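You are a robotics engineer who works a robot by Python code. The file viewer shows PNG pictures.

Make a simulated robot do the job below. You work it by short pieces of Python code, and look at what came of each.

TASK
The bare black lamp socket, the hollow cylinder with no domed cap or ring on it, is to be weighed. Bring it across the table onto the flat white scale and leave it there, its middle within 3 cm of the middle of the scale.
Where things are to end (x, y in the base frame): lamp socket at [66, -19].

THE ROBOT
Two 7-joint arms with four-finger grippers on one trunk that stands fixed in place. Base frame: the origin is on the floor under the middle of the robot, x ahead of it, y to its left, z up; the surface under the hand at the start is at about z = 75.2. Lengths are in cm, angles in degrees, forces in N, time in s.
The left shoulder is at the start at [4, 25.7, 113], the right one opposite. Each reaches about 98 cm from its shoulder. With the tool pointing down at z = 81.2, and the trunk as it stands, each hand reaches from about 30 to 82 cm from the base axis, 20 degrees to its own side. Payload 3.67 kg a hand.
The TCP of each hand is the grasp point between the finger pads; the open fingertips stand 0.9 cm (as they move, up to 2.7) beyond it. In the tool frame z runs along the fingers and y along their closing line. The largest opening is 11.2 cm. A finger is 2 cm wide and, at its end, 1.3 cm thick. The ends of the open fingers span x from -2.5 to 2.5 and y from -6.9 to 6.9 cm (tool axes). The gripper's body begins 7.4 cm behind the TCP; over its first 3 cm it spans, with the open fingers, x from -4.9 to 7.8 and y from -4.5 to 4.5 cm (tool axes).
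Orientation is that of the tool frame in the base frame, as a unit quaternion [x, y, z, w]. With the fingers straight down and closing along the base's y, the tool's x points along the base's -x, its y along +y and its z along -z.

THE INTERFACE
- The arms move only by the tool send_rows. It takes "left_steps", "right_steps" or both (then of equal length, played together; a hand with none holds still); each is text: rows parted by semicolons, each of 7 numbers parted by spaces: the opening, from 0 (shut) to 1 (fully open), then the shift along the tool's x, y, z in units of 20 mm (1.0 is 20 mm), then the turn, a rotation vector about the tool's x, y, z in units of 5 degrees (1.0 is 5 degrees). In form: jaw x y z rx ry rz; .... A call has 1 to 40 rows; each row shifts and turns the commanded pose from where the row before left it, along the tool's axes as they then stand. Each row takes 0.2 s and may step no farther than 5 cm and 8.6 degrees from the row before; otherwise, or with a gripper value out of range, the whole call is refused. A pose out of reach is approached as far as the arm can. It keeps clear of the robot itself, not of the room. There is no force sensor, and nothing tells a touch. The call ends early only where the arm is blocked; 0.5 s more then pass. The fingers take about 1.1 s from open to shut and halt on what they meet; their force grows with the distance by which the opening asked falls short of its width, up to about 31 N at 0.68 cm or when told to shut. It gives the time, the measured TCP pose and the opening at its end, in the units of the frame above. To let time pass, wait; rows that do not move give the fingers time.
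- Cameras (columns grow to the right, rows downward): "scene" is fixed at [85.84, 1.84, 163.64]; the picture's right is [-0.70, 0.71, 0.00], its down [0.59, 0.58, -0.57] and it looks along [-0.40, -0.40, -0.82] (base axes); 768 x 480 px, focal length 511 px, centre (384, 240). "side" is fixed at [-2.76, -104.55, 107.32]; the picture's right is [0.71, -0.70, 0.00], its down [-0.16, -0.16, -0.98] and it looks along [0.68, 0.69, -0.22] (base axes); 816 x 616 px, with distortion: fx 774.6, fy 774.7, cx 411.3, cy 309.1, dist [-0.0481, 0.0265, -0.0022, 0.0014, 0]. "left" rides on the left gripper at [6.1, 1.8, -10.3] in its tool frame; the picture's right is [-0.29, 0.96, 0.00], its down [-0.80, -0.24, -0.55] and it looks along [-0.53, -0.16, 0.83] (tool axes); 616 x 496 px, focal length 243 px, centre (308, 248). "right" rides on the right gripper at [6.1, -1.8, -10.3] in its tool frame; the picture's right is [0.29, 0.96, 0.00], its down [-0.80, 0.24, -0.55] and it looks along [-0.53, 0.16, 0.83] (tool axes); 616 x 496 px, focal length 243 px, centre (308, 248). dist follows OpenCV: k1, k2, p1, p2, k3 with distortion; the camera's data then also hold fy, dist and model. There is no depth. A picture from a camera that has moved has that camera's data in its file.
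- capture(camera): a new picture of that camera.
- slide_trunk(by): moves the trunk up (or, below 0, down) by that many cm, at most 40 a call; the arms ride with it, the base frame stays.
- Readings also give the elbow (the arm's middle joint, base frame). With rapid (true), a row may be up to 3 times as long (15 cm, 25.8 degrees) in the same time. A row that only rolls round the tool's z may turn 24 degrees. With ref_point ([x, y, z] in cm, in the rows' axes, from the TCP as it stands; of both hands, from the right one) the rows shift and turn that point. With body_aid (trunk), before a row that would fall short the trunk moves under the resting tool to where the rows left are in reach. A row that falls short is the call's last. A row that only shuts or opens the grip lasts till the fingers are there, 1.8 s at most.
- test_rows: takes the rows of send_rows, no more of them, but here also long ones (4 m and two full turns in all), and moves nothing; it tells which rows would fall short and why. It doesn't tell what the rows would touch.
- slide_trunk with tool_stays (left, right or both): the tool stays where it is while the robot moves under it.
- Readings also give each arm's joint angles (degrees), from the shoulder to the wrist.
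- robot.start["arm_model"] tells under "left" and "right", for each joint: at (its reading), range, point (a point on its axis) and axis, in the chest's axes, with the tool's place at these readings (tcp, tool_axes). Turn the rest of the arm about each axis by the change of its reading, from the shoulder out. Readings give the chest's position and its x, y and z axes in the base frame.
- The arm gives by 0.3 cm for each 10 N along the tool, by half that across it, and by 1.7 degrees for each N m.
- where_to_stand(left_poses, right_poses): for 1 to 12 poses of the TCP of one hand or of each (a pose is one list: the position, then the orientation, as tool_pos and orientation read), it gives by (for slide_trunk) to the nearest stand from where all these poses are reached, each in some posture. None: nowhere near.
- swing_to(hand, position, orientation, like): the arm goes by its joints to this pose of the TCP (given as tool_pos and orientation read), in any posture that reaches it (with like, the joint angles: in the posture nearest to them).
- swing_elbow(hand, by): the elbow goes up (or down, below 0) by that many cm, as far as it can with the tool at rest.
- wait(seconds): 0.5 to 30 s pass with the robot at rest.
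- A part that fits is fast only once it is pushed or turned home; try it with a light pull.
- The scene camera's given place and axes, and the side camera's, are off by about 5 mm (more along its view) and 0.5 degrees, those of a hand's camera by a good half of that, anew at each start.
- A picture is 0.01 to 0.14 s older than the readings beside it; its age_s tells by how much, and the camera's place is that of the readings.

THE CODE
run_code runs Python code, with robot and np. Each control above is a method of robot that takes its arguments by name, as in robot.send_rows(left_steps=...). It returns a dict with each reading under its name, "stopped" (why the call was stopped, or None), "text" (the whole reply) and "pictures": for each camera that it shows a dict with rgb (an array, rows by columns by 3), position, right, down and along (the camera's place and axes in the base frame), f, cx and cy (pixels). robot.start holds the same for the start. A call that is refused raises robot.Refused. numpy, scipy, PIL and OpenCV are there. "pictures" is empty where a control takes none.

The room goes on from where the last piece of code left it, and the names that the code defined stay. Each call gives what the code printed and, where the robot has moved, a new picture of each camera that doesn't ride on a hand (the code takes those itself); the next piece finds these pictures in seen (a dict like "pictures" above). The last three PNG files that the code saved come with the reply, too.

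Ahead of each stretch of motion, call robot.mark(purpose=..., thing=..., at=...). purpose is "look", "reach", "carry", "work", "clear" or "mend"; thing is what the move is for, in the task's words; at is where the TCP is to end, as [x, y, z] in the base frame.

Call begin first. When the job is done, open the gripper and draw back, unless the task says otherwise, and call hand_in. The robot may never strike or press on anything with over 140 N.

Request:
begin()

```text
The code runs in /workdir/runs/start0.
t: 0.0
left_tool_pos: [50.56, -4.13, 105.78]
left_orientation: [0.0, 1.0, 0.0, -0.001]
left_width: 11.21
left_joint angles: [96.3, 16.8, -76.5, 92.1, -83.3, 104.9, -103.1]
left_elbow: [38.4, 32.82, 117.77]
right_tool_pos: [44.26, -54.6, 107.64]
right_orientation: [0.0, 1.0, 0.002, -0.001]
right_width: 11.19
right_joint angles: [15.0, 106.3, -2.6, 102.9, 108.4, -98.5, 11.8]
right_elbow: [4.54, -59.34, 122.9]
trunk travel left (down, up): [-25.0, 26.4]
chest position: [0.39, -0.18, 112.85]
chest axes: [[1.0, 0.0002, -0.004], [-0.0002, 1.0, 0.0022], [0.004, -0.0022, 1.0]]
at 0 s; pictures: scene, side
```

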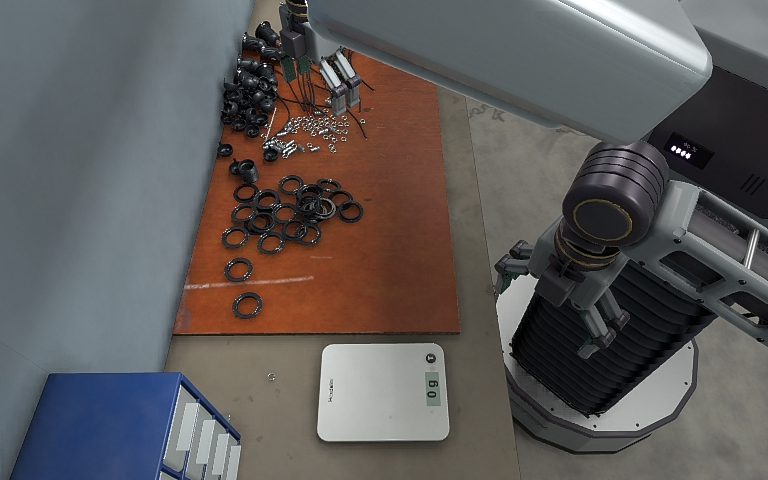

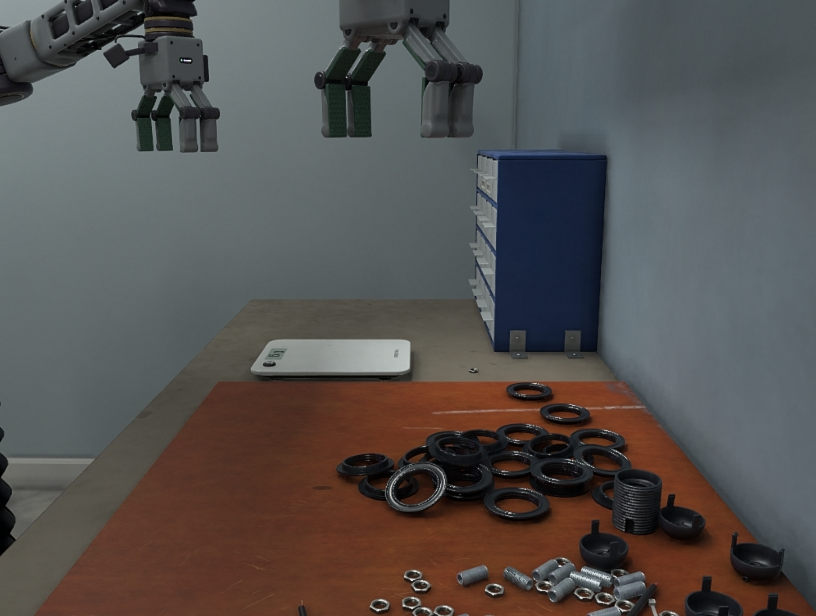

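```python
from PIL import Image
import cv2
print(robot.start.keys())
P=robot.start['pictures']
for k,v in P.items():
    print(k,{a:b for a,b in v.items() if a!='rgb'})
print(robot.start['arm_model'])
def crop(rgb,box,s,name):
    im=Image.fromarray(rgb).crop(box); im=im.resize((im.width*s,im.height*s),Image.BICUBIC); im.save(name)
crop(P['scene']['rgb'],(200,100,340,240),6,'a.png')
crop(P['side']['rgb'],(560,420,800,616),4,'b.png')
r=robot.capture(camera='right')
R0=r['pictures']['right']
print({a:b for a,b in R0.items() if a!='rgb'})
Image.fromarray(R0['rgb']).resize((1232,992),Image.BICUBIC).save('c.png')
```

```text
dict_keys(['stopped', 'text', 't', 'left_tool_pos', 'left_orientation', 'left_width', 'left_joint angles', 'left_elbow', 'right_tool_pos', 'right_orientation', 'right_width', 'right_joint angles', 'right_elbow', 'trunk travel left (down, up)', 'chest position', 'chest axes', 'pictures', 'arm_model'])
scene {'position': array([ 85.84,   1.84, 163.64]), 'right': array([-0.7027,  0.7115,  0.    ]), 'down': array([ 0.586 ,  0.5787, -0.5671]), 'along': array([-0.4035, -0.3985, -0.8236]), 'f': 511.2, 'cx': 384.0, 'cy': 240.0, 'age_s': 0.055}
right {'position': array([ 38.1 , -56.54, 118.17]), 'right': array([-2.884e-01,  9.575e-01,  8.000e-04]), 'down': array([0.7977, 0.2398, 0.5533]), 'along': array([ 0.5296,  0.1602, -0.8329]), 'f': 242.8, 'cx': 308.0, 'cy': 248.0, 'age_s': 0.038}
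left {'position': array([ 44.52,  -2.36, 116.15]), 'right': array([0.2895, 0.9572, 0.0016]), 'down': array([ 0.798 , -0.2423,  0.5518]), 'along': array([ 0.5286, -0.1584, -0.834 ]), 'f': 242.8, 'cx': 308.0, 'cy': 248.0, 'age_s': 0.024}
side {'position': array([  -2.76, -104.55,  107.32]), 'right': array([ 0.7122, -0.702 ,  0.    ]), 'down': array([-0.1552, -0.1574, -0.9753]), 'along': array([ 0.6847,  0.6945, -0.2211]), 'f': 774.6, 'cx': 411.3, 'cy': 309.1, 'fy': 774.7, 'dist': array([-0.0481,  0.0265, -0.0022,  0.0014,  0.    ]), 'model': 'radial', 'age_s': 0.054}
{'left': {'at': [96.33, 16.81, -76.51, 92.12, -83.3, 104.88, -103.1], 'range': [[-66.0, 170.0], [-23.0, 147.0], [-147.0, 147.0], [2.0, 144.0], [-164.0, 164.0], [-115.0, 115.0], [-172.0, 172.0]], 'point': [[3.55, 18.36, 0.07], [3.55, 25.91, 0.05], [13.57, 28.96, 1.2], [37.79, 33.07, 4.73], [43.67, 21.87, 8.46], [49.58, -3.67, 15.57], [49.62, -3.69, 10.07]], 'axis': [[0.0, -1.0, 0.0022], [-0.1143, 0.0022, 0.9934], [-0.951, -0.2895, -0.1087], [0.1781, -0.2254, -0.9578], [-0.2174, 0.9403, -0.2618], [0.9739, 0.2268, 0.0059], [-0.007, 0.0037, 1.0]], 'slides': [False, False, False, False, False, False, False], 'tcp': [49.73, -3.76, -6.58], 'tool_axes': [[-1.0, -0.0001, -0.007], [-0.0001, 1.0, -0.0037], [0.007, -0.0037, -1.0]]}, 'right': {'at': [15.05, 106.31, -2.62, 102.93, 108.36, -98.52, 11.77], 'range': [[-66.0, 170.0], [-23.0, 147.0], [-147.0, 147.0], [2.0, 144.0], [-164.0, 164.0], [-115.0, 115.0], [-172.0, 172.0]], 'point': [[3.55, -17.86, 0.15], [3.55, -25.4, 0.16], [2.77, -35.52, 3.04], [4.1, -59.15, 10.47], [16.94, -59.6, 13.47], [43.21, -54.09, 17.66], [43.25, -54.11, 12.16]], 'axis': [[0.0, -1.0, 0.0022], [-0.9647, -0.0006, -0.2635], [-0.074, -0.9592, 0.273], [-0.2086, 0.2826, 0.9363], [0.967, 0.2026, 0.1543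], [0.2043, -0.9789, 0.0046], [0.007, -0.0033, -1.0]], 'slides': [False, False, False, False, False, False, False], 'tcp': [43.36, -54.16, -4.49], 'tool_axes': [[-1.0, -0.0004, -0.007], [-0.0004, 1.0, -0.0033], [0.007, -0.0033, -1.0]]}}
{'position': array([ 38.1 , -56.54, 118.17]), 'right': array([-2.884e-01,  9.575e-01,  8.000e-04]), 'down': array([0.7977, 0.2398, 0.5533]), 'along': array([ 0.5296,  0.1602, -0.8329]), 'f': 242.8, 'cx': 308.0, 'cy': 248.0, 'age_s': 0.038}
at 0 s; pictures: a.png, b.png, c.png
```

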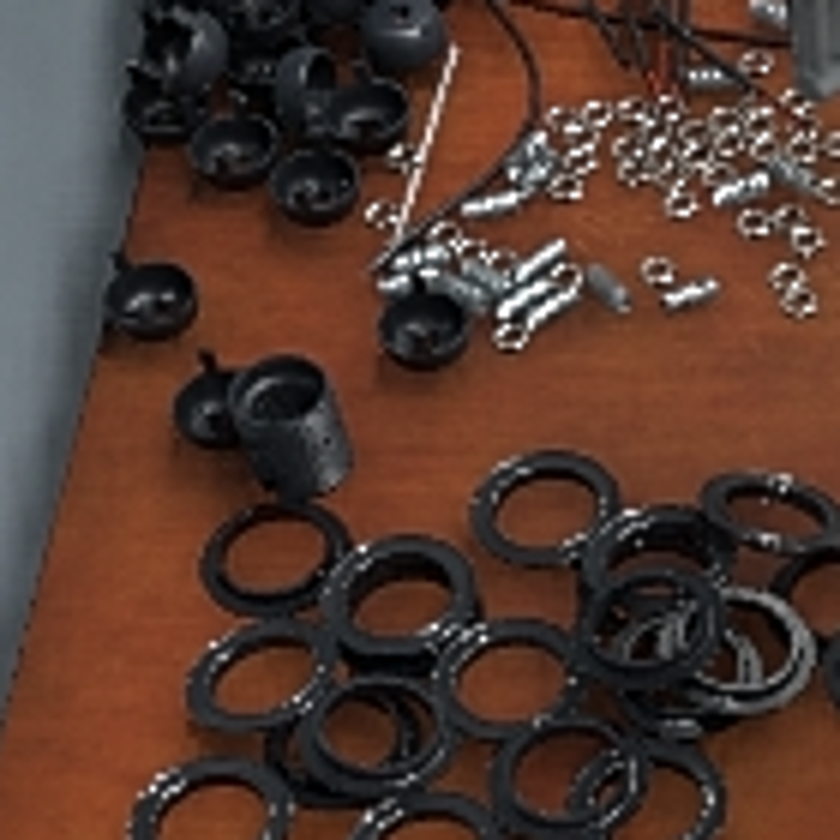

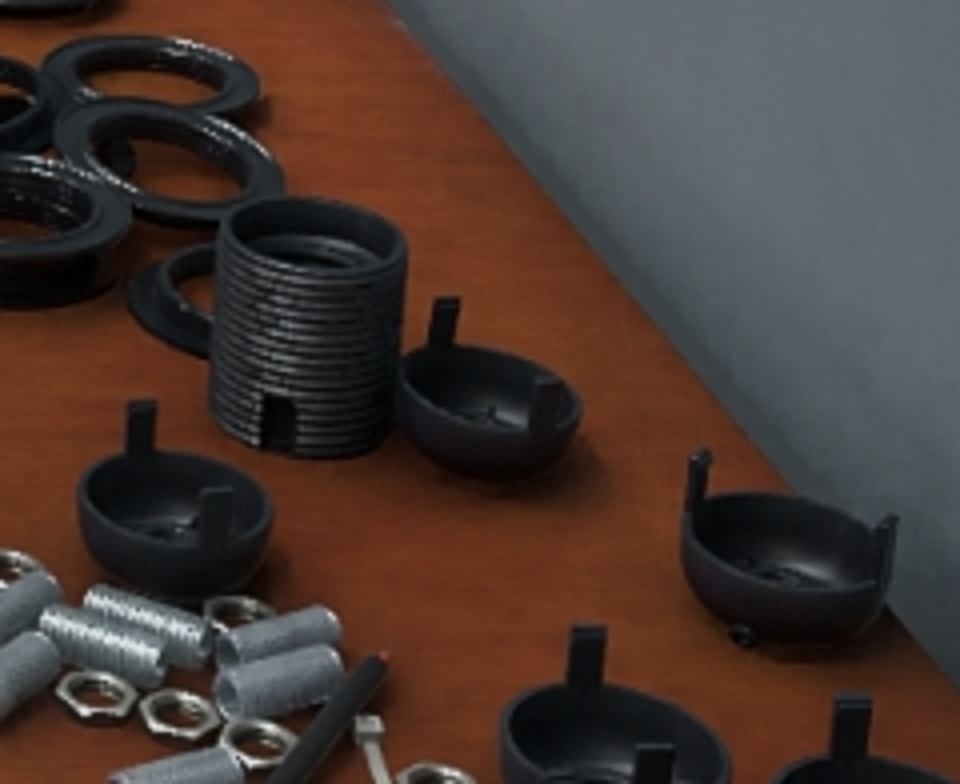

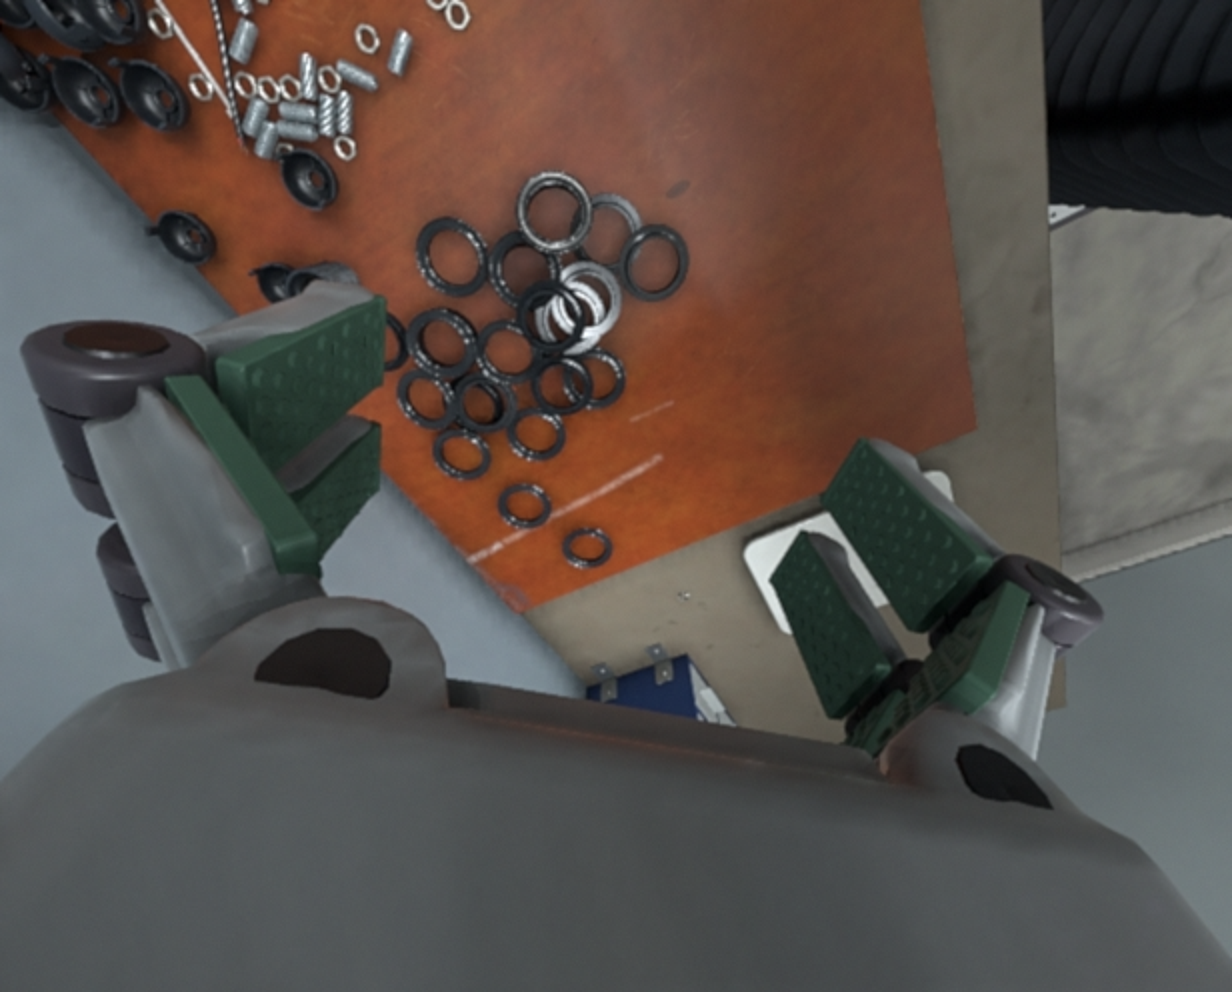

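```python
def ray(c,u,v):
    x=(u-c['cx'])/c['f']; y=(v-c['cy'])/c.get('fy',c['f'])
    if 'dist' in c:
        K=np.array([[c['f'],0,c['cx']],[0,c['fy'],c['cy']],[0,0,1]])
        x,y=cv2.undistortPoints(np.array([[[u,v]]],float),K,np.array(c['dist']))[0,0]
    d=np.array(c['along'])+x*np.array(c['right'])+y*np.array(c['down'])
    return np.array(c['position'],float),d/np.linalg.norm(d)
def onz(c,u,v,z):
    o,d=ray(c,u,v); return o+d*(z-o[2])/d[2]
def tri(*obs):
    A=np.zeros((3,3));b=np.zeros(3);rs=[]
    for c,u,v in obs:
        o,d=ray(c,u,v);M=np.eye(3)-np.outer(d,d);A+=M;b+=M@o;rs.append((o,M))
    p=np.linalg.solve(A,b)
    return p.round(2),[round(float(np.linalg.norm(M@(p-o))),2) for o,M in rs]
def proj(c,p):
    q=np.array(p,float)-c['position']; x=q@c['right']/(q@c['along']);y=q@c['down']/(q@c['along'])
    if 'dist' in c:
        k1,k2,p1,p2,k3=c['dist'];r2=x*x+y*y;g=1+k1*r2+k2*r2*r2
        x,y=x*g+2*p1*x*y+p2*(r2+2*x*x),y*g+p1*(r2+2*y*y)+2*p2*x*y
    return np.array([c['cx']+c['f']*x,c['cy']+c.get('fy',c['f'])*y])
S,D=P['scene'],P['side']
print('top',tri((S,246.6,165.1),(D,637.6,478.9)))
print('ring far',tri((S,247.5,305),(D,529,390),(R0,293.5,273.5)))
print('ring 2',tri((S,238,269),(D,565,412),(R0,262,252.5)))
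print('ring right',tri((S,350,211.5),(D,365,463),(R0,327,131)))
print('cap near',tri((S,270.5,153.5),(D,603.5,544),(R0,155,89)))
print('cap adj',tri((S,236,166.5),(D,682,517),(R0,140,142)))
print('cap wall',tri((S,225,149),(D,757,553),(R0,93,118)))
print('board corner',tri((S,459,332),(D,219,381.5),(R0,488,214)))
print('board corner2',tri((S,173,334),(D,623,381.5),(R0,262,306)))
for z in (76,77,78):
  print('scale',z,[onz(S,*p,z).round(1) for p in [(322,344),(446,344),(450,441),(317,441),(384,391)]])
  print('scale',z,[onz(D,*p,z).round(1) for p in [(411,340),(270,340),(249,373),(412,373)]])
print('wall',[onz(S,*p,75.2).round(1) for p in [(173,333),(200,229),(217,160),(222,135)]])
print('wall',[onz(D,*p,75.2).round(1) for p in [(623,381.5),(700,474),(760,542),(815,605)]])
L0=robot.capture(camera='left')['pictures']['left']
Image.fromarray(L0['rgb']).resize((1232,992),Image.BICUBIC).save('c.png')
crop(S['rgb'],(290,320,480,460),5,'a.png')
crop(D['rgb'],(230,320,440,400),5,'b.png')
```

```text
top (array([ 51.8 , -75.37,  79.34]), [0.39, 0.39])
ring far (array([ 72.26, -49.19,  75.91]), [0.6, 0.22, 0.42])
ring 2 (array([ 68.66, -57.05,  75.97]), [0.56, 0.23, 0.38])
ring right (array([ 42.84, -51.6 ,  75.96]), [0.48, 0.3, 0.35])
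cap near (array([ 44.58, -76.91,  76.87]), [0.58, 0.3, 0.32])
cap adj (array([ 52.62, -79.31,  76.97]), [0.63, 0.25, 0.43])
cap wall (array([ 51.13, -85.84,  76.96]), [0.71, 0.38, 0.38])
board corner (array([ 47.72, -16.57,  75.05]), [0.35, 0.2, 0.25])
board corner2 (array([ 85.55, -54.38,  75.19]), [0.41, 0.41, 0.07])
scale 76 [array([ 67.3, -32.4,  76. ]), array([ 51.4, -16.3,  76. ]), array([63.7, -4.8, 76. ]), array([ 79.1, -20.3,  76. ]), array([ 65.5, -18.3,  76. ])]
scale 76 [array([ 78.9, -21.6,  76. ]), array([63.2, -6.2, 76. ]), array([ 51.4, -18.5,  76. ]), array([ 67.1, -33.8,  76. ])]
scale 77 [array([ 67.5, -32. ,  77. ]), array([ 51.7, -16.1,  77. ]), array([64. , -4.7, 77. ]), array([ 79.1, -20. ,  77. ]), array([ 65.7, -18.1,  77. ])]
scale 77 [array([ 76.3, -24.3,  77. ]), array([61.1, -9.4, 77. ]), array([ 49.7, -21.3,  77. ]), array([ 64.8, -36.1,  77. ])]
scale 78 [array([ 67.7, -31.6,  78. ]), array([ 52.1, -15.9,  78. ]), array([64.3, -4.6, 78. ]), array([ 79.2, -19.8,  78. ]), array([ 65.9, -17.8,  78. ])]
scale 78 [array([ 73.7, -26.9,  78. ]), array([ 59. , -12.5,  78. ]), array([ 47.9, -24. ,  78. ]), array([ 62.6, -38.4,  78. ])]
wall [array([ 85.2, -54.2,  75.2]), array([ 68.1, -70.9,  75.2]), array([ 53.9, -85. ,  75.2]), array([ 48.2, -91.1,  75.2])]
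wall [array([ 86.1, -54.5,  75.2]), array([ 65.7, -74.9,  75.2]), array([ 56.8, -84.3,  75.2]), array([ 50.8, -90.5,  75.2])]
at 0 s; pictures: c.png, a.png, b.png
```

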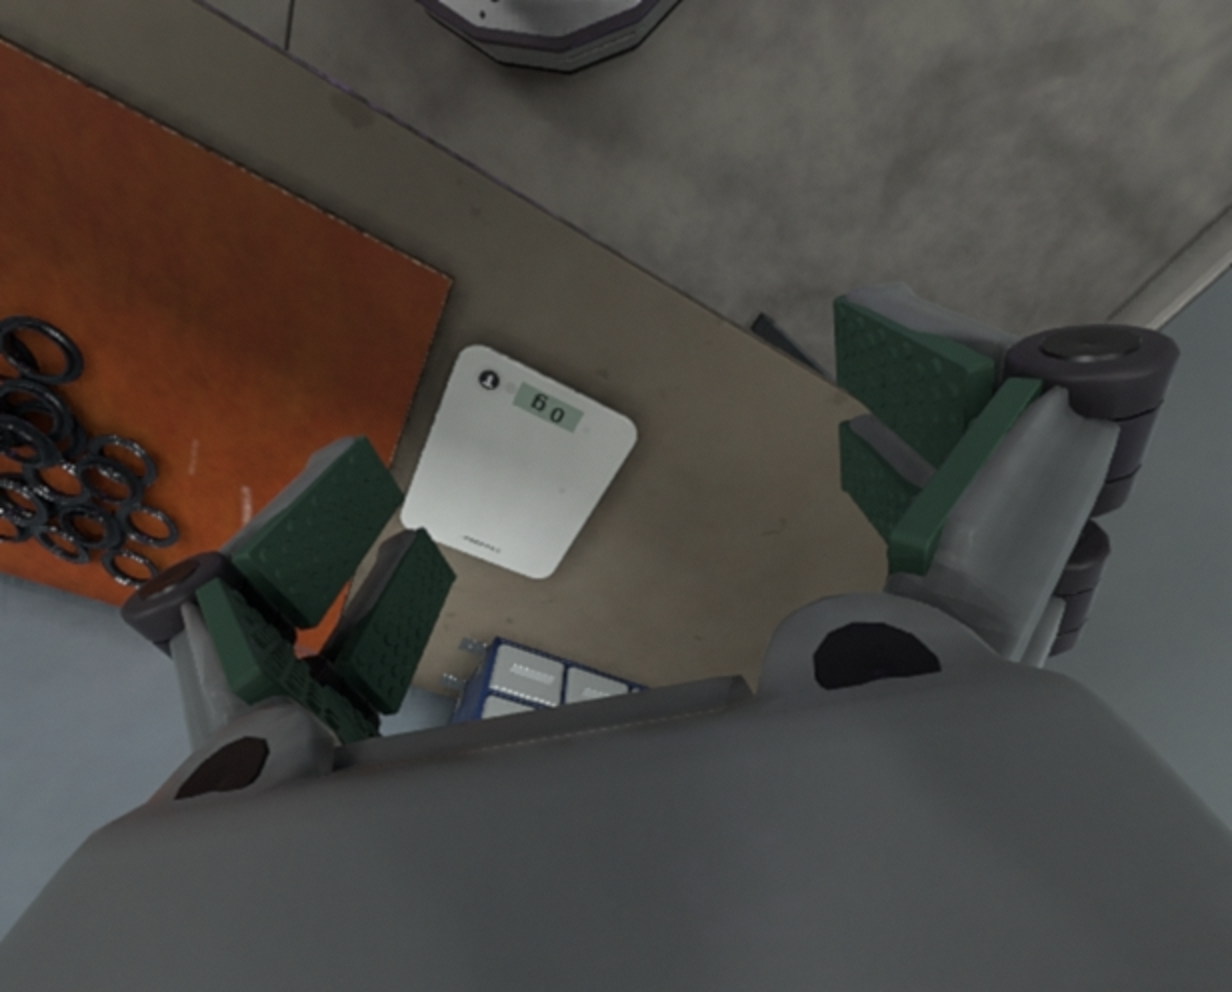

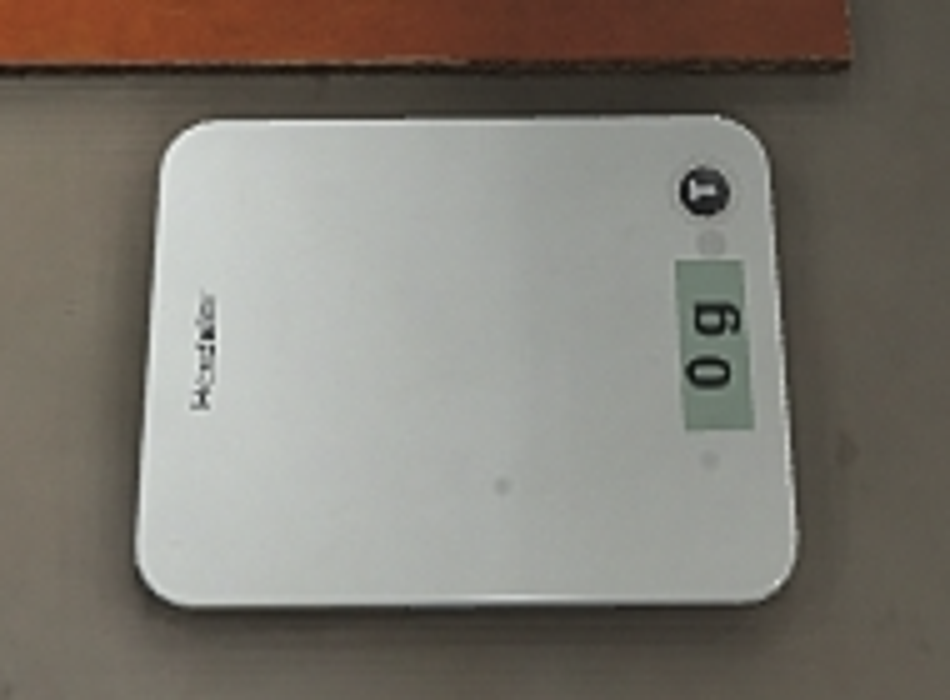

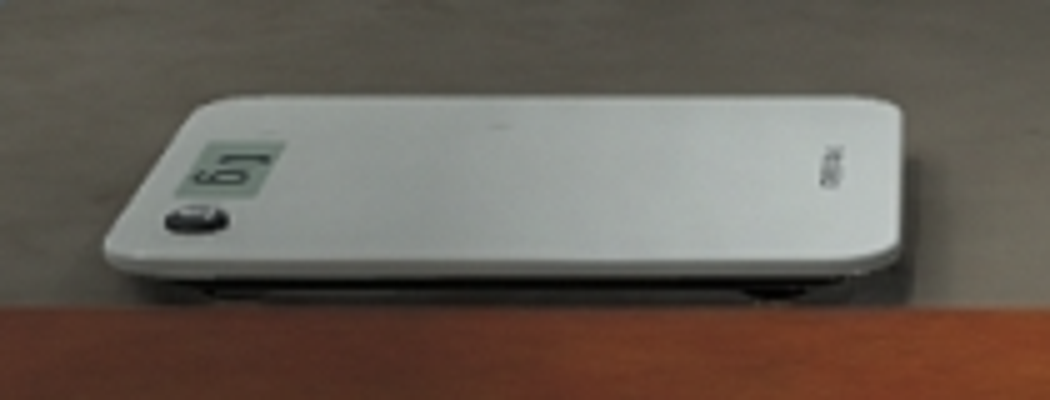

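```python
from scipy.spatial.transform import Rotation as Rot
from scipy.optimize import least_squares
cams={'S':S,'D':D,'R0':R0,'L0':L0}
obs={
 'top':[('S',246.6,165.1),('D',637.6,478.9)],
 'ringfar':[('S',247.5,305),('D',529,390),('R0',293.5,273.5)],
 'ring2':[('S',238,269),('D',565,412),('R0',262,252.5)],
 'ringr':[('S',350,211.5),('D',365,463),('R0',327,131),('L0',20,175)],
 'capnear':[('S',270.5,153.5),('D',603.5,544),('R0',155,89)],
 'capadj':[('S',236,166.5),('D',682,517),('R0',140,142)],
 'capwall':[('S',225,149),('D',757,553),('R0',93,118)],
 'bc':[('S',459.5,332),('D',219,381.5),('R0',488,214),('L0',225.5,140.5)],
 'T':[('S',430.3,357.7),('D',268.9,363.5),('L0',244.2,189.8)],
 'spot':[('S',390.1,416.7),('D',329.7,344.9),('L0',280.7,244.8)],
 'nut':[('S',271,377),('D',473.5,370),('R0',342,297.5)],
}
def adj(c,d):
    c=dict(c);R=Rot.from_rotvec(np.radians(d[3:]))
    c['position']=c['position']+d[:3]
    for k in('right','down','along'): c[k]=R.apply(c[k])
    return c
def bundle(cams,obs):
    ck=list(cams);ok=list(obs)
    x0=np.r_[np.zeros(6*len(ck)),np.concatenate([tri(*[(cams[k],u,v) for k,u,v in obs[o]])[0] for o in ok])]
    def f(x):
        cs={k:adj(cams[k],x[6*i:6*i+6]) for i,k in enumerate(ck)};r=[]
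        for i,k in enumerate(ck):
            s=1 if k in 'SD' else .55
            r+=list(x[6*i:6*i+3]/(.4*s))+list(x[6*i+3:6*i+6]/(.35*s))
        X=x[6*len(ck):].reshape(-1,3)
        for o,p in zip(ok,X):
            for k,u,v in obs[o]: r+=list((proj(cs[k],p)-[u,v])/.8)
        return np.array(r)
    s=least_squares(f,x0,loss='soft_l1');x=s.x
    print('cost',s.cost)
    return {k:adj(cams[k],x[6*i:6*i+6]) for i,k in enumerate(ck)},dict(zip(ok,x[6*len(ck):].reshape(-1,3).round(2)))
C,X=bundle(cams,obs)
for k in X: print(k,X[k])
zt=X['top'][2]
print('diam',np.linalg.norm(onz(C['D'],613.8,478,zt)-onz(C['D'],661.6,480,zt)))
print('bottom front',onz(C['D'],637,534,75.2))
print('scale mid',np.mean([onz(C['S'],*p,X['T'][2]) for p in [(322,344),(443.5,343),(450,441),(316.5,441)]],0))
print('cabinet',onz(C['D'],495,351,74.7))

def Ryaw(a):  # tool down, closing line (tool y) at a degrees from base x
    return Rot.from_euler('z',a-90,degrees=True)*Rot.from_quat([0,1,0,0])
def rows_from(p,R,poses):
    out=[];p=np.array(p,float)
    for j,q,Q in poses:
        d=R.inv().apply(np.array(q)-p)/2; w=np.degrees((R.inv()*Q).as_rotvec())/5
        out.append(' '.join('%.4f'%v for v in [j,*d,*w]));p=np.array(q,float);R=Q
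    return '; '.join(out)
def ease(n):
    t=np.arange(1,n+1)/n; return t*t*(3-2*t)
def bez(pts,s):
    pts=[np.array(p,float) for p in pts]
    while len(pts)>1: pts=[a+(b-a)*s for a,b in zip(pts,pts[1:])]
    return pts[0]
p0=np.array(robot.start['right_tool_pos']);Q0=Rot.from_quat(robot.start['right_orientation'])
YAW=16
pre=np.array([X['top'][0],X['top'][1],87.])
path1=[(1+(0.6-1)*s,bez([p0,[pre[0]-1,pre[1]+2,100],pre],s),Ryaw(90+(YAW-90)*s)) for s in ease(14)]
rows1=rows_from(p0,Q0,path1)
print(robot.test_rows(right_steps=rows1)['text'])
more=path1+[(.6,[pre[0],pre[1],79.3],Ryaw(YAW)),(.6,[pre[0],pre[1],90],Ryaw(YAW)),(.6,[66,-19,90],Ryaw(60)),(.6,[66,-19,80.3],Ryaw(60))]
print(robot.test_rows(right_steps=rows_from(p0,Q0,more))['text'])
```

```text
cost 4.444051560729606
top [ 51.61 -75.79  79.45]
ringfar [ 72.16 -49.38  75.96]
ring2 [ 68.57 -57.21  76.02]
ringr [ 42.71 -51.8   76.1 ]
capnear [ 44.54 -77.09  76.88]
capadj [ 52.52 -79.47  77.01]
capwall [ 51.09 -86.06  77.01]
bc [ 47.6  -16.88  75.18]
T [ 55.49 -17.15  76.08]
spot [ 67.96 -15.09  75.93]
nut [ 77.64 -35.53  74.32]
diam 3.862589238593521
bottom front [ 50.49452226 -76.68668405  75.2       ]
scale mid [ 65.56762816 -19.17159558  76.08      ]
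cabinet [ 86.46944946 -32.25283305  74.7       ]
every row is in reach
right hand would fall short: row 17, 18 (row 17: joint 1, 2 at its end (1 is at the shoulder); short by 2.4 cm and 2.0 degrees; another posture of the arm reaches the last pose; with body_aid the robot looks for a place from which the rows are in reach)
at 0 s; pictures: scene, side
```

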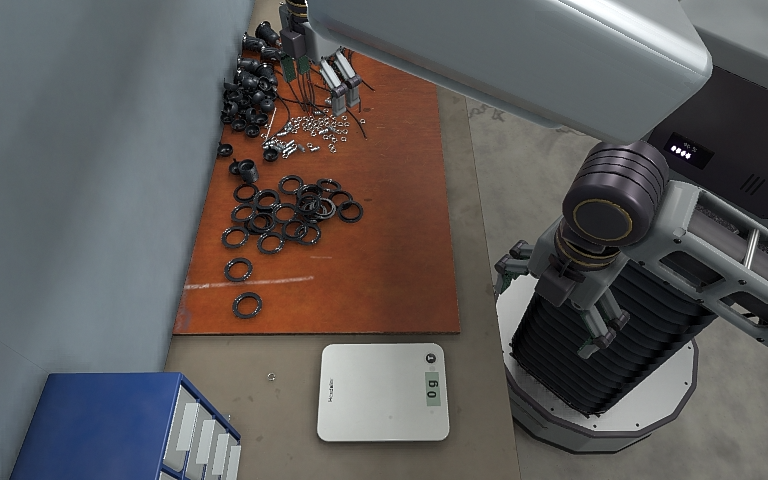

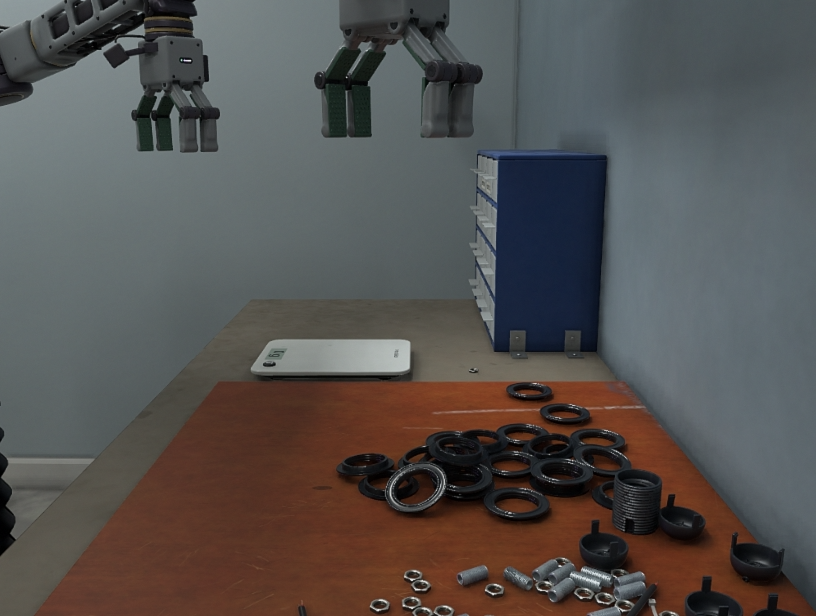

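```python
AM=robot.start['arm_model']['right']
chp=np.array(robot.start['chest position']);chA=np.array(robot.start['chest axes'])
def fk(q):
    R=np.eye(3);t=np.zeros(3);pts=[]
    for i in range(7):
        a=np.array(AM['axis'][i]);a=a/np.linalg.norm(a);p=np.array(AM['point'][i])
        pts.append(R@p+t)
        Ri=Rot.from_rotvec(a*np.radians(q[i]-AM['at'][i])).as_matrix()
        t=R@(p-Ri@p)+t;R=R@Ri
    tcp=R@np.array(AM['tcp'])+t;T=R@np.array(AM['tool_axes']).T
    W=chA.T
    return chp+W@tcp,Rot.from_matrix(W@T),np.array([chp+W@p for p in pts])
q0=np.array(AM['at']);print(fk(q0)[0],fk(q0)[1].as_quat(),fk(q0)[2])
lo,hi=np.array(AM['range']).T
def ik(p,Q,seed,w=0.002,ez=None):
    def f(q):
        a,B,pts=fk(q)
        r=np.r_[a-p,np.degrees((B*Q.inv()).as_rotvec())*.5,w*(q-seed)]
        if ez is not None: r=np.r_[r,.3*(pts[3,2]-ez)]
        return r
    s=least_squares(f,np.clip(seed,lo+1,hi-1),bounds=(lo,hi));return s.x,np.linalg.norm(s.fun[:6])
np.set_printoptions(suppress=True,precision=2,linewidth=150)
for tgt,yw in (([51.6,-75.8,92],16),([51.6,-75.8,79.3],16),([66,-19,80.3],60)):
  for ez in (118,113,108,103,98):
    q,e=ik(np.array(tgt),Ryaw(yw),np.array([70,60,-60,60,100,-80,0.]),ez=ez)
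    print(tgt,ez,q.round(0),round(e,2),fk(q)[2][3].round(1))
```

```text
[ 43.742872 -54.32145  108.067408] [-2.99443453e-04  9.99998679e-01 -5.49225425e-04  1.50032772e-03] [[  3.944172 -18.03962  112.946508]
 [  3.94572  -25.579642 112.93992 ]
 [  3.179264 -35.706134 115.800776]
 [  4.54371  -59.352214 123.17347 ]
 [ 17.3958   -59.806246 126.12112 ]
 [ 43.681458 -54.30021  130.218162]
 [ 43.699462 -54.308102 124.717958]]
[51.6, -75.8, 92] 118 [ 124.   73. -138.   57.  106.  -83.   53.] 0.0 [ 15.6 -58.5 118. ]
[51.6, -75.8, 92] 113 [ 89.  77. -87.  57.  89. -92.  54.] 0.0 [ 15.2 -59.  113. ]
[51.6, -75.8, 92] 108 [  57.   72.  -38.   57.   71. -100.   52.] 0.0 [ 16.  -58.4 108. ]
[51.6, -75.8, 92] 103 [  45.   61.   -8.   57.   49. -109.   47.] 0.0 [ 18.5 -56.2 103. ]
[51.6, -75.8, 92] 98 [  45.   50.   12.   57.   25. -115.   39.] 0.21 [ 21.8 -52.9  99.6]
[51.6, -75.8, 79.3] 118 [ 111.   68. -147.   53.  121.  -67.   49.] 0.09 [ 18.9 -57.4 115.9]
[51.6, -75.8, 79.3] 113 [  97.   72. -122.   53.  107.  -72.   51.] 0.0 [ 17.5 -58.2 113. ]
[51.6, -75.8, 79.3] 108 [ 63.  73. -70.  53.  88. -81.  52.] 0.0 [ 16.1 -58.3 108. ]
[51.6, -75.8, 79.3] 103 [ 41.  67. -30.  53.  68. -89.  51.] 0.0 [ 16.1 -57.2 103. ]
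[51.6, -75.8, 79.3] 98 [ 34.  55.  -2.  53.  45. -98.  45.] 0.0 [ 17.9 -54.4  98. ]
[66, -19, 80.3] 118 [ 102.   29. -125.   76.  109.  -66.   70.] 0.0 [ 35.7 -40.2 118. ]
[66, -19, 80.3] 113 [  92.   33. -108.   76.   96.  -74.   72.] 0.0 [ 35.1 -42.2 113. ]
[66, -19, 80.3] 108 [ 81.  35. -91.  76.  84. -83.  72.] 0.0 [ 34.3 -42.9 108. ]
[66, -19, 80.3] 103 [ 70.  33. -73.  76.  72. -91.  70.] 0.0 [ 33.4 -42.3 103. ]
[66, -19, 80.3] 98 [ 59.  29. -56.  76.  59. -99.  66.] 0.0 [ 32.3 -40.3  98. ]
at 0 s; pictures: none, as the robot has not moved
```

```python
def wall_d(p): return (140-(p[...,0]-p[...,1]))/np.sqrt(2)
box=np.array([[x,y,z] for x in(-2.5,2.5) for y in(-7.5,7.5) for z in (1,-5)]+[[x,y,z] for x in(-4.9,7.8) for y in(-4.5,4.5) for z in(-7.4,-14)])
for z,ez in ((92,106),(90,105),(92,109)):
    tgt=np.array([51.6,-75.8,z])
    q1,e=ik(tgt,Ryaw(YAW),np.array([50,65,-25,57,62,-100,50.]),ez=ez)
    print(q1.round(1),e)
    for s in np.linspace(0,1,9):
        a,B,pts=fk(q0+(q1-q0)*s)
        b=a+B.apply(box)
        print('  ',a.round(1),'tilt',round(np.degrees(np.arccos(-B.apply([0,0,1])[2])),1),'wall',wall_d(b).min().round(1),'wrist',wall_d(pts[5]).round(1),'elbow',pts[3].round(0))
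```

```text
[  49.9   68.3  -24.7   56.6   62.8 -103.9   50.8] 3.902654043553963e-05
   [ 43.7 -54.3 108.1] tilt 0.2 wall 22.6 wrist 29.7 elbow [  5. -59. 123.]
   [ 45.  -59.1 107.7] tilt 3.5 wall 19.1 wrist 26.3 elbow [  5. -60. 120.]
   [ 46.  -63.4 106.6] tilt 5.7 wall 15.8 wrist 23.1 elbow [  5. -61. 118.]
   [ 46.8 -67.3 104.9] tilt 6.8 wall 13.2 wrist 20.2 elbow [  6. -61. 115.]
   [ 47.5 -70.4 102.7] tilt 7.0 wall 11.0 wrist 17.4 elbow [  8. -61. 113.]
   [ 48.4 -72.9 100.1] tilt 6.3 wall 8.6 wrist 14.9 elbow [ 10. -60. 110.]
   [ 49.3 -74.6  97.3] tilt 4.9 wall 6.0 wrist 12.7 elbow [ 12. -60. 109.]
   [ 50.4 -75.5  94.5] tilt 2.7 wall 4.0 wrist 10.6 elbow [ 14. -59. 107.]
   [ 51.6 -75.8  92. ] tilt 0.0 wall 2.4 wrist 8.9 elbow [ 17. -58. 106.]
[  46.4   67.3  -21.9   56.6   61.8 -102.5   50.6] 0.0001071021242193486
   [ 43.7 -54.3 108.1] tilt 0.2 wall 22.6 wrist 29.7 elbow [  5. -59. 123.]
   [ 45.1 -59.  107.6] tilt 3.5 wall 19.0 wrist 26.3 elbow [  5. -60. 120.]
   [ 46.2 -63.4 106.4] tilt 5.8 wall 15.7 wrist 23.1 elbow [  6. -61. 118.]
   [ 47.1 -67.2 104.5] tilt 7.1 wall 13.0 wrist 20.1 elbow [  7. -61. 115.]
   [ 47.9 -70.4 102.1] tilt 7.3 wall 10.8 wrist 17.3 elbow [  8. -61. 112.]
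   [ 48.6 -72.9  99.3] tilt 6.6 wall 8.4 wrist 14.8 elbow [ 10. -60. 110.]
   [ 49.5 -74.6  96.2] tilt 5.1 wall 5.8 wrist 12.6 elbow [ 12. -60. 108.]
   [ 50.5 -75.6  93. ] tilt 2.8 wall 3.9 wrist 10.6 elbow [ 14. -59. 106.]
   [ 51.6 -75.8  90. ] tilt 0.0 wall 2.4 wrist 8.9 elbow [ 17. -58. 105.]
[ 61.1  73.5 -46.2  56.6  74.5 -98.7  52.9] 0.00036793889598169606
   [ 43.7 -54.3 108.1] tilt 0.2 wall 22.6 wrist 29.7 elbow [  5. -59. 123.]
   [ 44.7 -59.  107.1] tilt 3.0 wall 19.2 wrist 26.1 elbow [  4. -60. 121.]
   [ 45.4 -63.3 105.4] tilt 4.9 wall 16.1 wrist 22.8 elbow [  5. -60. 118.]
   [ 46.1 -66.9 103.3] tilt 6.0 wall 13.6 wrist 19.8 elbow [  6. -61. 116.]
   [ 46.9 -69.8 100.8] tilt 6.2 wall 11.6 wrist 17.1 elbow [  7. -61. 114.]
   [ 47.8 -72.1  98.2] tilt 5.7 wall 9.0 wrist 14.7 elbow [  9. -61. 112.]
   [ 48.9 -73.8  95.7] tilt 4.5 wall 6.5 wrist 12.5 elbow [ 11. -60. 110.]
   [ 50.2 -75.   93.6] tilt 2.6 wall 4.3 wrist 10.6 elbow [ 13. -59. 109.]
   [ 51.6 -75.8  92. ] tilt 0.0 wall 2.4 wrist 8.9 elbow [ 16. -59. 109.]
at 0 s; pictures: none, as the robot has not moved
```

```python
YAW=20
pre=np.array([50.8,-75.0,90.])
q1,e=ik(pre,Ryaw(YAW),np.array([50,65,-25,57,62,-100,50.]),ez=106)
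print(q1)
robot.mark(purpose='reach',thing='bare black lamp socket',at=pre.tolist())
r=robot.swing_to(hand='right',position=pre.tolist(),orientation=Ryaw(YAW).as_quat().tolist(),like=q1.tolist())
print(r['text'])
R1=robot.capture(camera='right')['pictures']['right']
im=R1['rgb'].copy()
Image.fromarray(im).resize((1232,992),Image.BICUBIC).save('c.png')
u,v=proj(R1,X['top']);print(u,v)
bx=(int(u)-70,int(v)-70,int(u)+70,int(v)+70);print(bx)
crop((255*(im/255.)**.6).astype('uint8'),bx,7,'a.png')
```

```text
[  44.35   71.35  -25.56   60.76   68.22 -100.58   49.62]
t: 3.6
left_tool_pos: [50.58, -4.15, 105.8]
left_orientation: [0.0, 1.0, 0.001, -0.001]
left_width: 11.21
left_joint angles: [96.5, 16.8, -76.4, 92.1, -83.2, 105.1, -103.1]
left_elbow: [38.13, 32.49, 117.5]
right_tool_pos: [50.75, -74.91, 89.94]
right_orientation: [0.573, 0.819, -0.001, -0.001]
right_width: 11.19
right_joint angles: [41.5, 72.2, -22.5, 63.1, 68.5, -101.1, 50.4]
right_elbow: [14.04, -58.52, 105.9]
trunk travel left (down, up): [-25.0, 26.4]
chest position: [0.47, -0.36, 112.85]
chest axes: [[1.0, 0.0, -0.0044], [0.0, 1.0, 0.0027], [0.0044, -0.0027, 1.0]]
308.400734529818 187.37649325278943
(238, 117, 378, 257)
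at 4 s; pictures: scene, side, c.png, a.png
```

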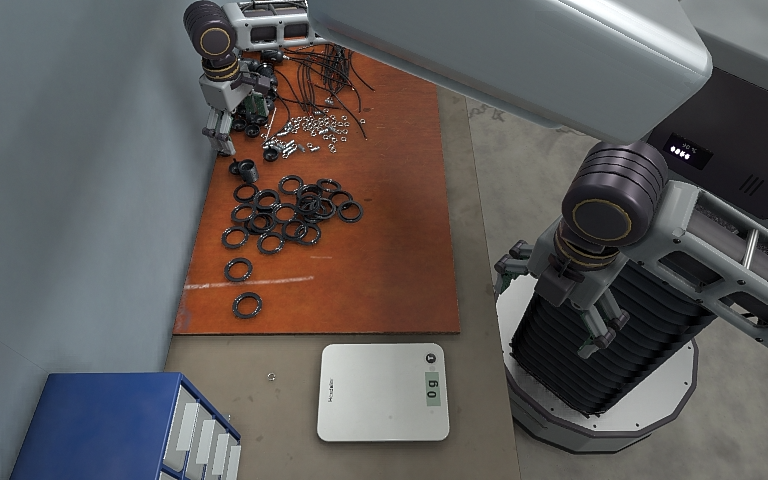

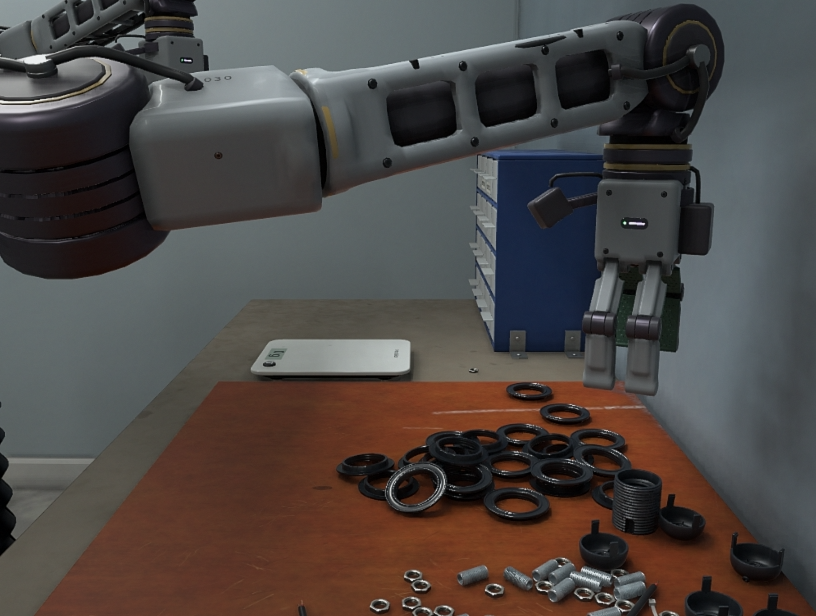

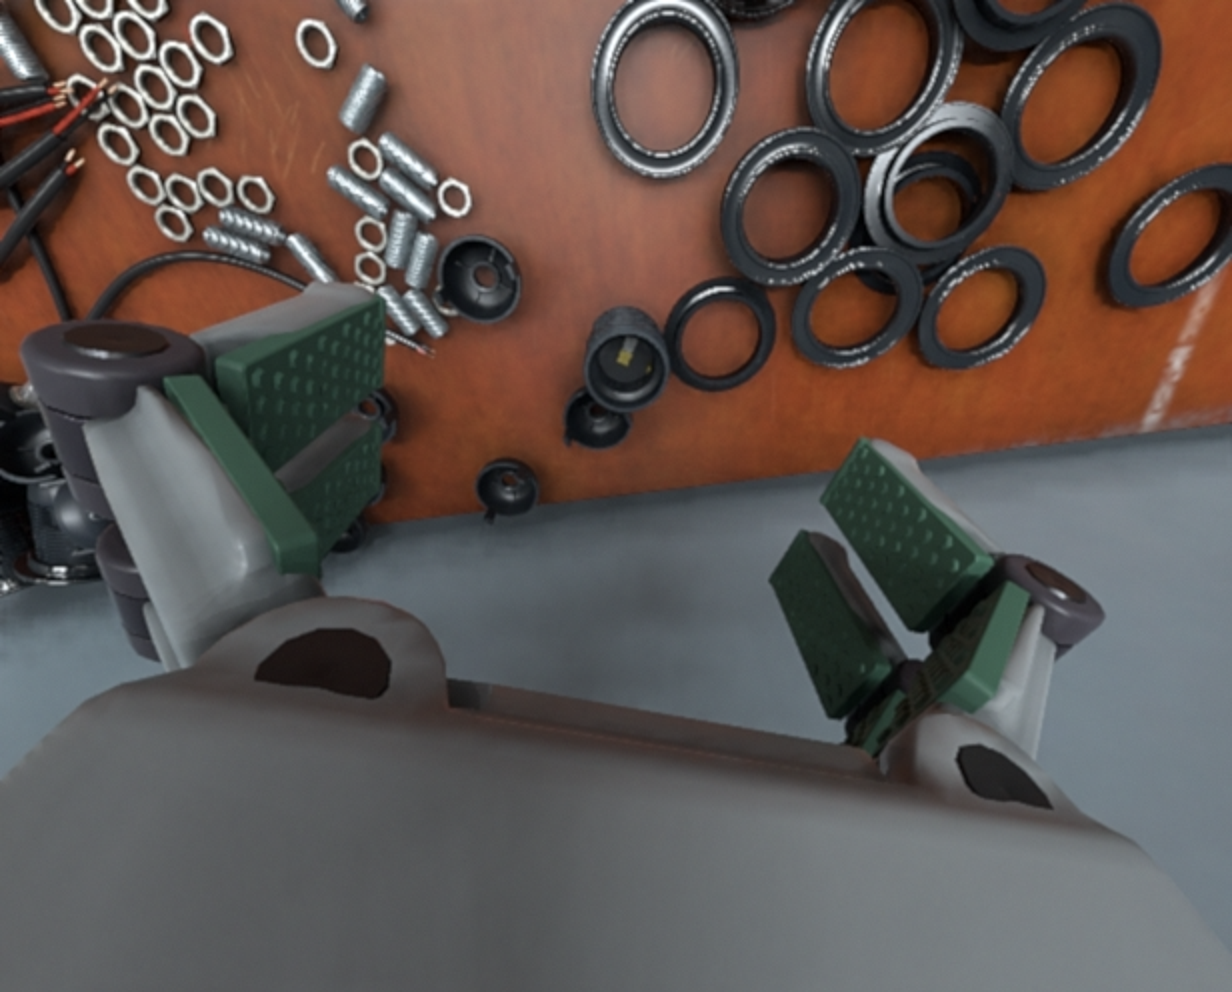

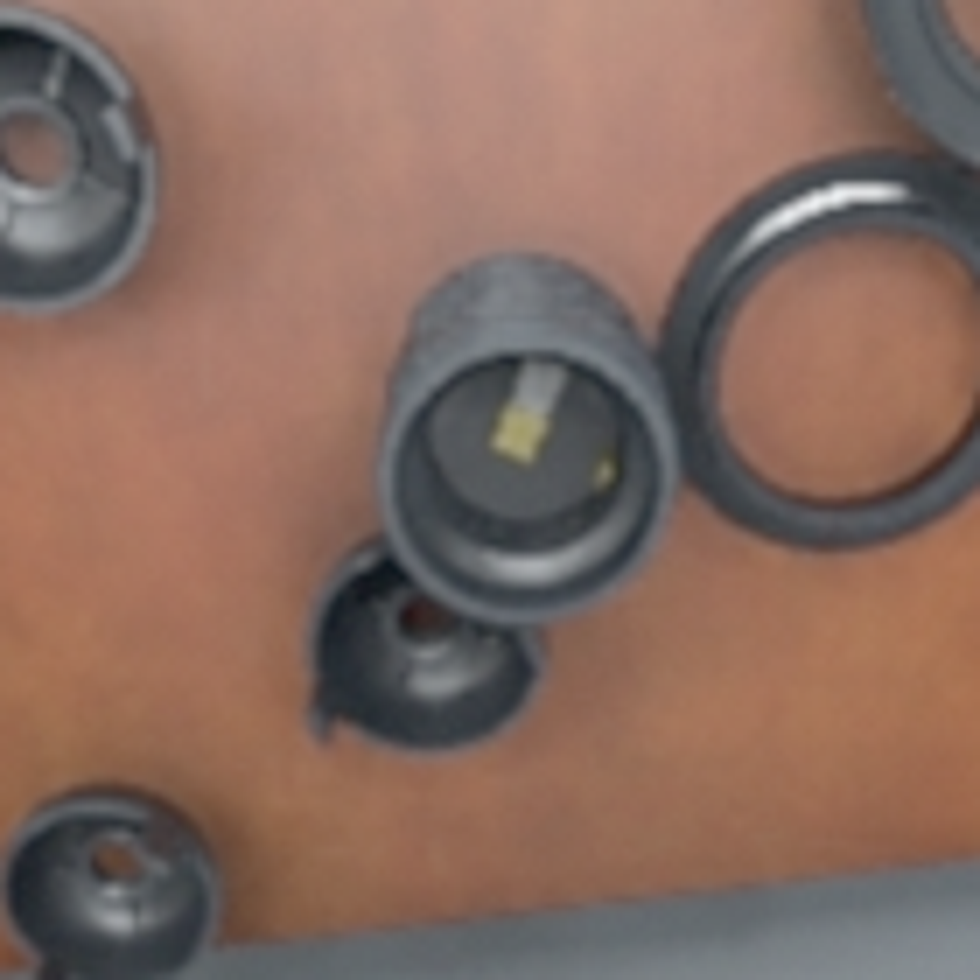

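```python
pc=np.array(r['right_tool_pos']);Qc=Rot.from_quat(r['right_orientation'])
for t,px in (([2.5,-5.6,.9],(385,297)),([.5,-5.6,.9],(383,385)),([-.5,-5.6,.9],(380,423)),([-2.5,-5.6,.9],(379,490)),([2.5,5.6,.9],(862,438)),([.5,5.6,.9],(821,497)),([-.5,5.6,.9],(805,531)),([-2.5,5.6,.9],(769,580))):
    print(t,proj(R1,pc+Qc.apply(t))-(np.array(px)/2-.5))
cams['R1']=R1
obs['top'].append(('R1',313.1,184.8))
obs['capnear'].append(('R1',239,138.5));obs['capwall'].append(('R1',253.5,243));obs['capadj'].append(('R1',298.3,208))
obs['ring2'].append(('R1',590,117))
obs['ringadj']=[('S',246,192.5),('R1',360,166)]
obs['ringiso']=[('S',290.8,184.5),('R1',332,43),('D',517,501),('R0',225.5,128)]
C,X=bundle(cams,obs)
for k in X: print(k,X[k])
print('raw R1',onz(R1,313.1,184.8,79.45),'diam',np.linalg.norm(onz(R1,238+379/7,117+478/7,79.45)-onz(R1,238+680/7,117+478/7,79.45)))
print('prongs',tri((C['D'],560+445/4,420+298/4),(C['S'],200+236/6,100+380/6))[0],tri((C['D'],560+546/4,420+380/4),(C['R1'],238+322/7,117+735/7)))
im=cv2.resize(R1['rgb'],None,fx=3,fy=3,interpolation=cv2.INTER_CUBIC)
g=X['top']
for yw,col in((16,(0,255,0)),):
  for sg in(-1,1):
    for w in (3.1,1.95):
      q=[np.array([g[0],g[1],77.])+Ryaw(yw).apply([x,sg*y,0]) for x,y in((-2.5,w),(2.5,w),(2.5,w+1.3),(-2.5,w+1.3))]
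      cv2.polylines(im,[np.int32([(proj(C['R1'],a)+.5)*3 for a in q])],True,col if w>3 else (255,255,0),1)
Image.fromarray(im[300:800,650:1200]).resize((1100,1000)).save('a.png')
```

```text
[2.5, -5.6, 0.9] [ 7.6  -0.53]
[0.5, -5.6, 0.9] [ 6.36 -2.32]
[-0.5, -5.6, 0.9] [ 6.89 -2.97]
[-2.5, -5.6, 0.9] [ 5.68 -4.17]
[2.5, 5.6, 0.9] [-6.19 -3.87]
[0.5, 5.6, 0.9] [-5.26 -2.2 ]
[-0.5, 5.6, 0.9] [-5.94 -5.38]
[-2.5, 5.6, 0.9] [-3.46 -5.15]
cost 8.552743903702066
top [ 51.73 -75.56  79.47]
ringfar [ 72.12 -49.14  76.02]
ring2 [ 68.5  -56.96  76.06]
ringr [ 42.72 -51.59  76.18]
capnear [ 44.54 -76.88  76.93]
capadj [ 52.6 -79.2  77. ]
capwall [ 51.1  -85.8   77.01]
bc [ 47.55 -16.74  75.33]
T [ 55.42 -17.    76.23]
spot [ 67.86 -14.93  76.07]
nut [ 77.56 -35.31  74.41]
ringadj [ 55.22 -72.31  75.75]
ringiso [ 46.91 -66.83  76.12]
raw R1 [ 51.8  -75.35  79.45] diam 3.7943455505843393
prongs [ 52.24 -78.12  78.67] (array([ 52.01, -80.78,  78.03]), [0.17, 0.17])
at 4 s; pictures: a.png
```

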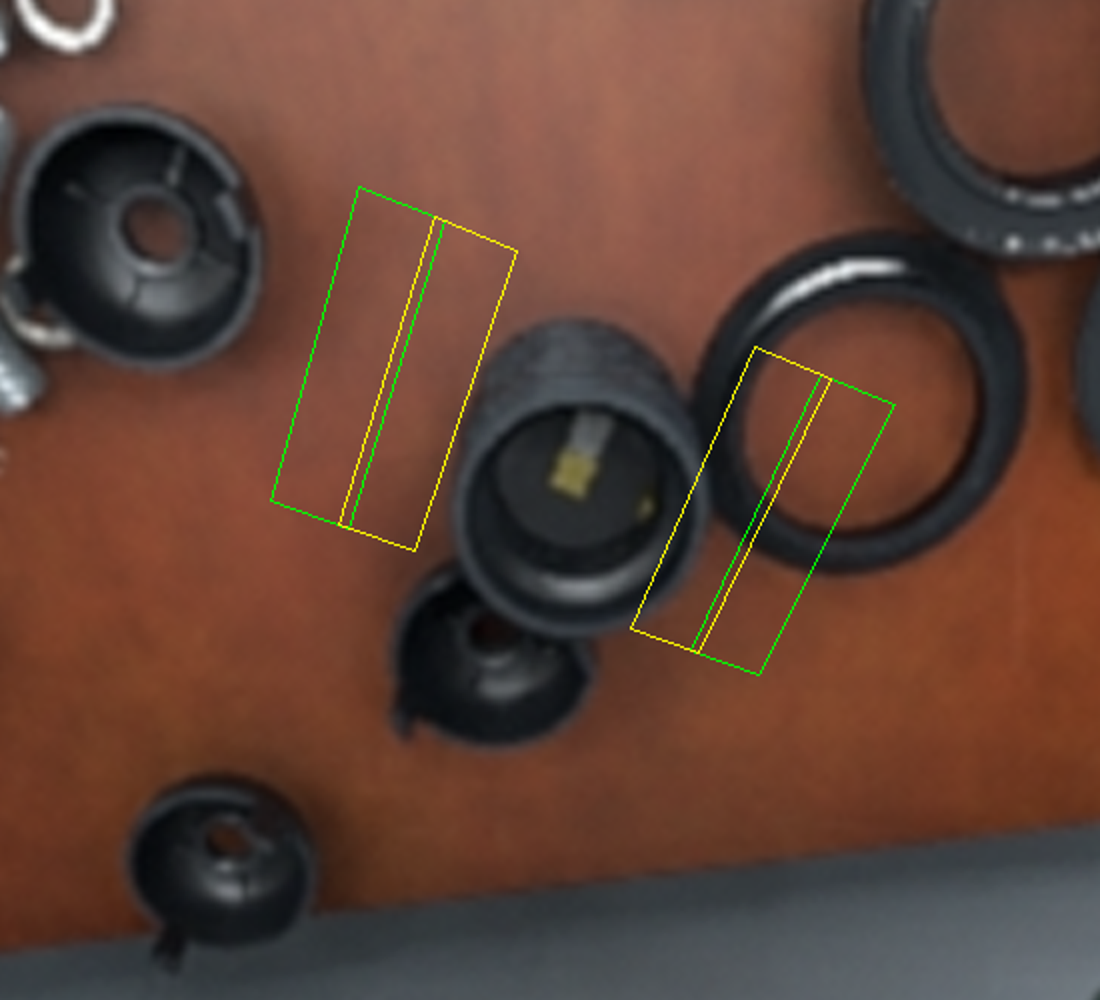

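```python
G=np.array([51.78,-75.47,79.6]);GY=16
pcmd=pre.copy();Qcmd=Ryaw(20)
ss=ease(9)
path=[(max(.56,1-.16*(i+1)),bez([pre,[G[0],G[1],86],[G[0],G[1],83],G],s),Ryaw(20+(GY-20)*min(1,s*1.6))) for i,s in enumerate(ss)]
rows=rows_from(pre,Qcmd,path)
robot.mark(purpose='reach',thing='bare black lamp socket',at=G.tolist())
r=robot.send_rows(right_steps=rows);print(r['text'])
R2=robot.capture(camera='right')['pictures']['right']
Image.fromarray(R2['rgb']).resize((1232,992),Image.BICUBIC).save('c.png')
D2=robot.capture(camera='side')['pictures']['side']
crop(D2['rgb'],(540,380,760,580),5,'b.png')
```

```text
t: 5.7
left_tool_pos: [50.6, -4.15, 105.79]
left_orientation: [0.0, 1.0, 0.001, -0.001]
left_width: 11.21
left_joint angles: [96.5, 16.8, -76.4, 92.1, -83.2, 105.1, -103.1]
left_elbow: [38.26, 32.93, 117.44]
right_tool_pos: [51.76, -75.34, 79.56]
right_orientation: [0.603, 0.798, 0.001, -0.003]
right_width: 6.29
right_joint angles: [36.6, 66.3, -23.4, 55.9, 65.9, -91.7, 51.7]
right_elbow: [15.55, -57.52, 102.31]
right joints allow a turn about the tool's z of: [120.0, -220.0]
trunk travel left (down, up): [-25.0, 26.4]
chest position: [0.49, -0.37, 112.85]
chest axes: [[1.0, 0.0, -0.0046], [0.0, 1.0, 0.0027], [0.0046, -0.0027, 1.0]]
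at 6 s; pictures: scene, side, c.png, b.png
```

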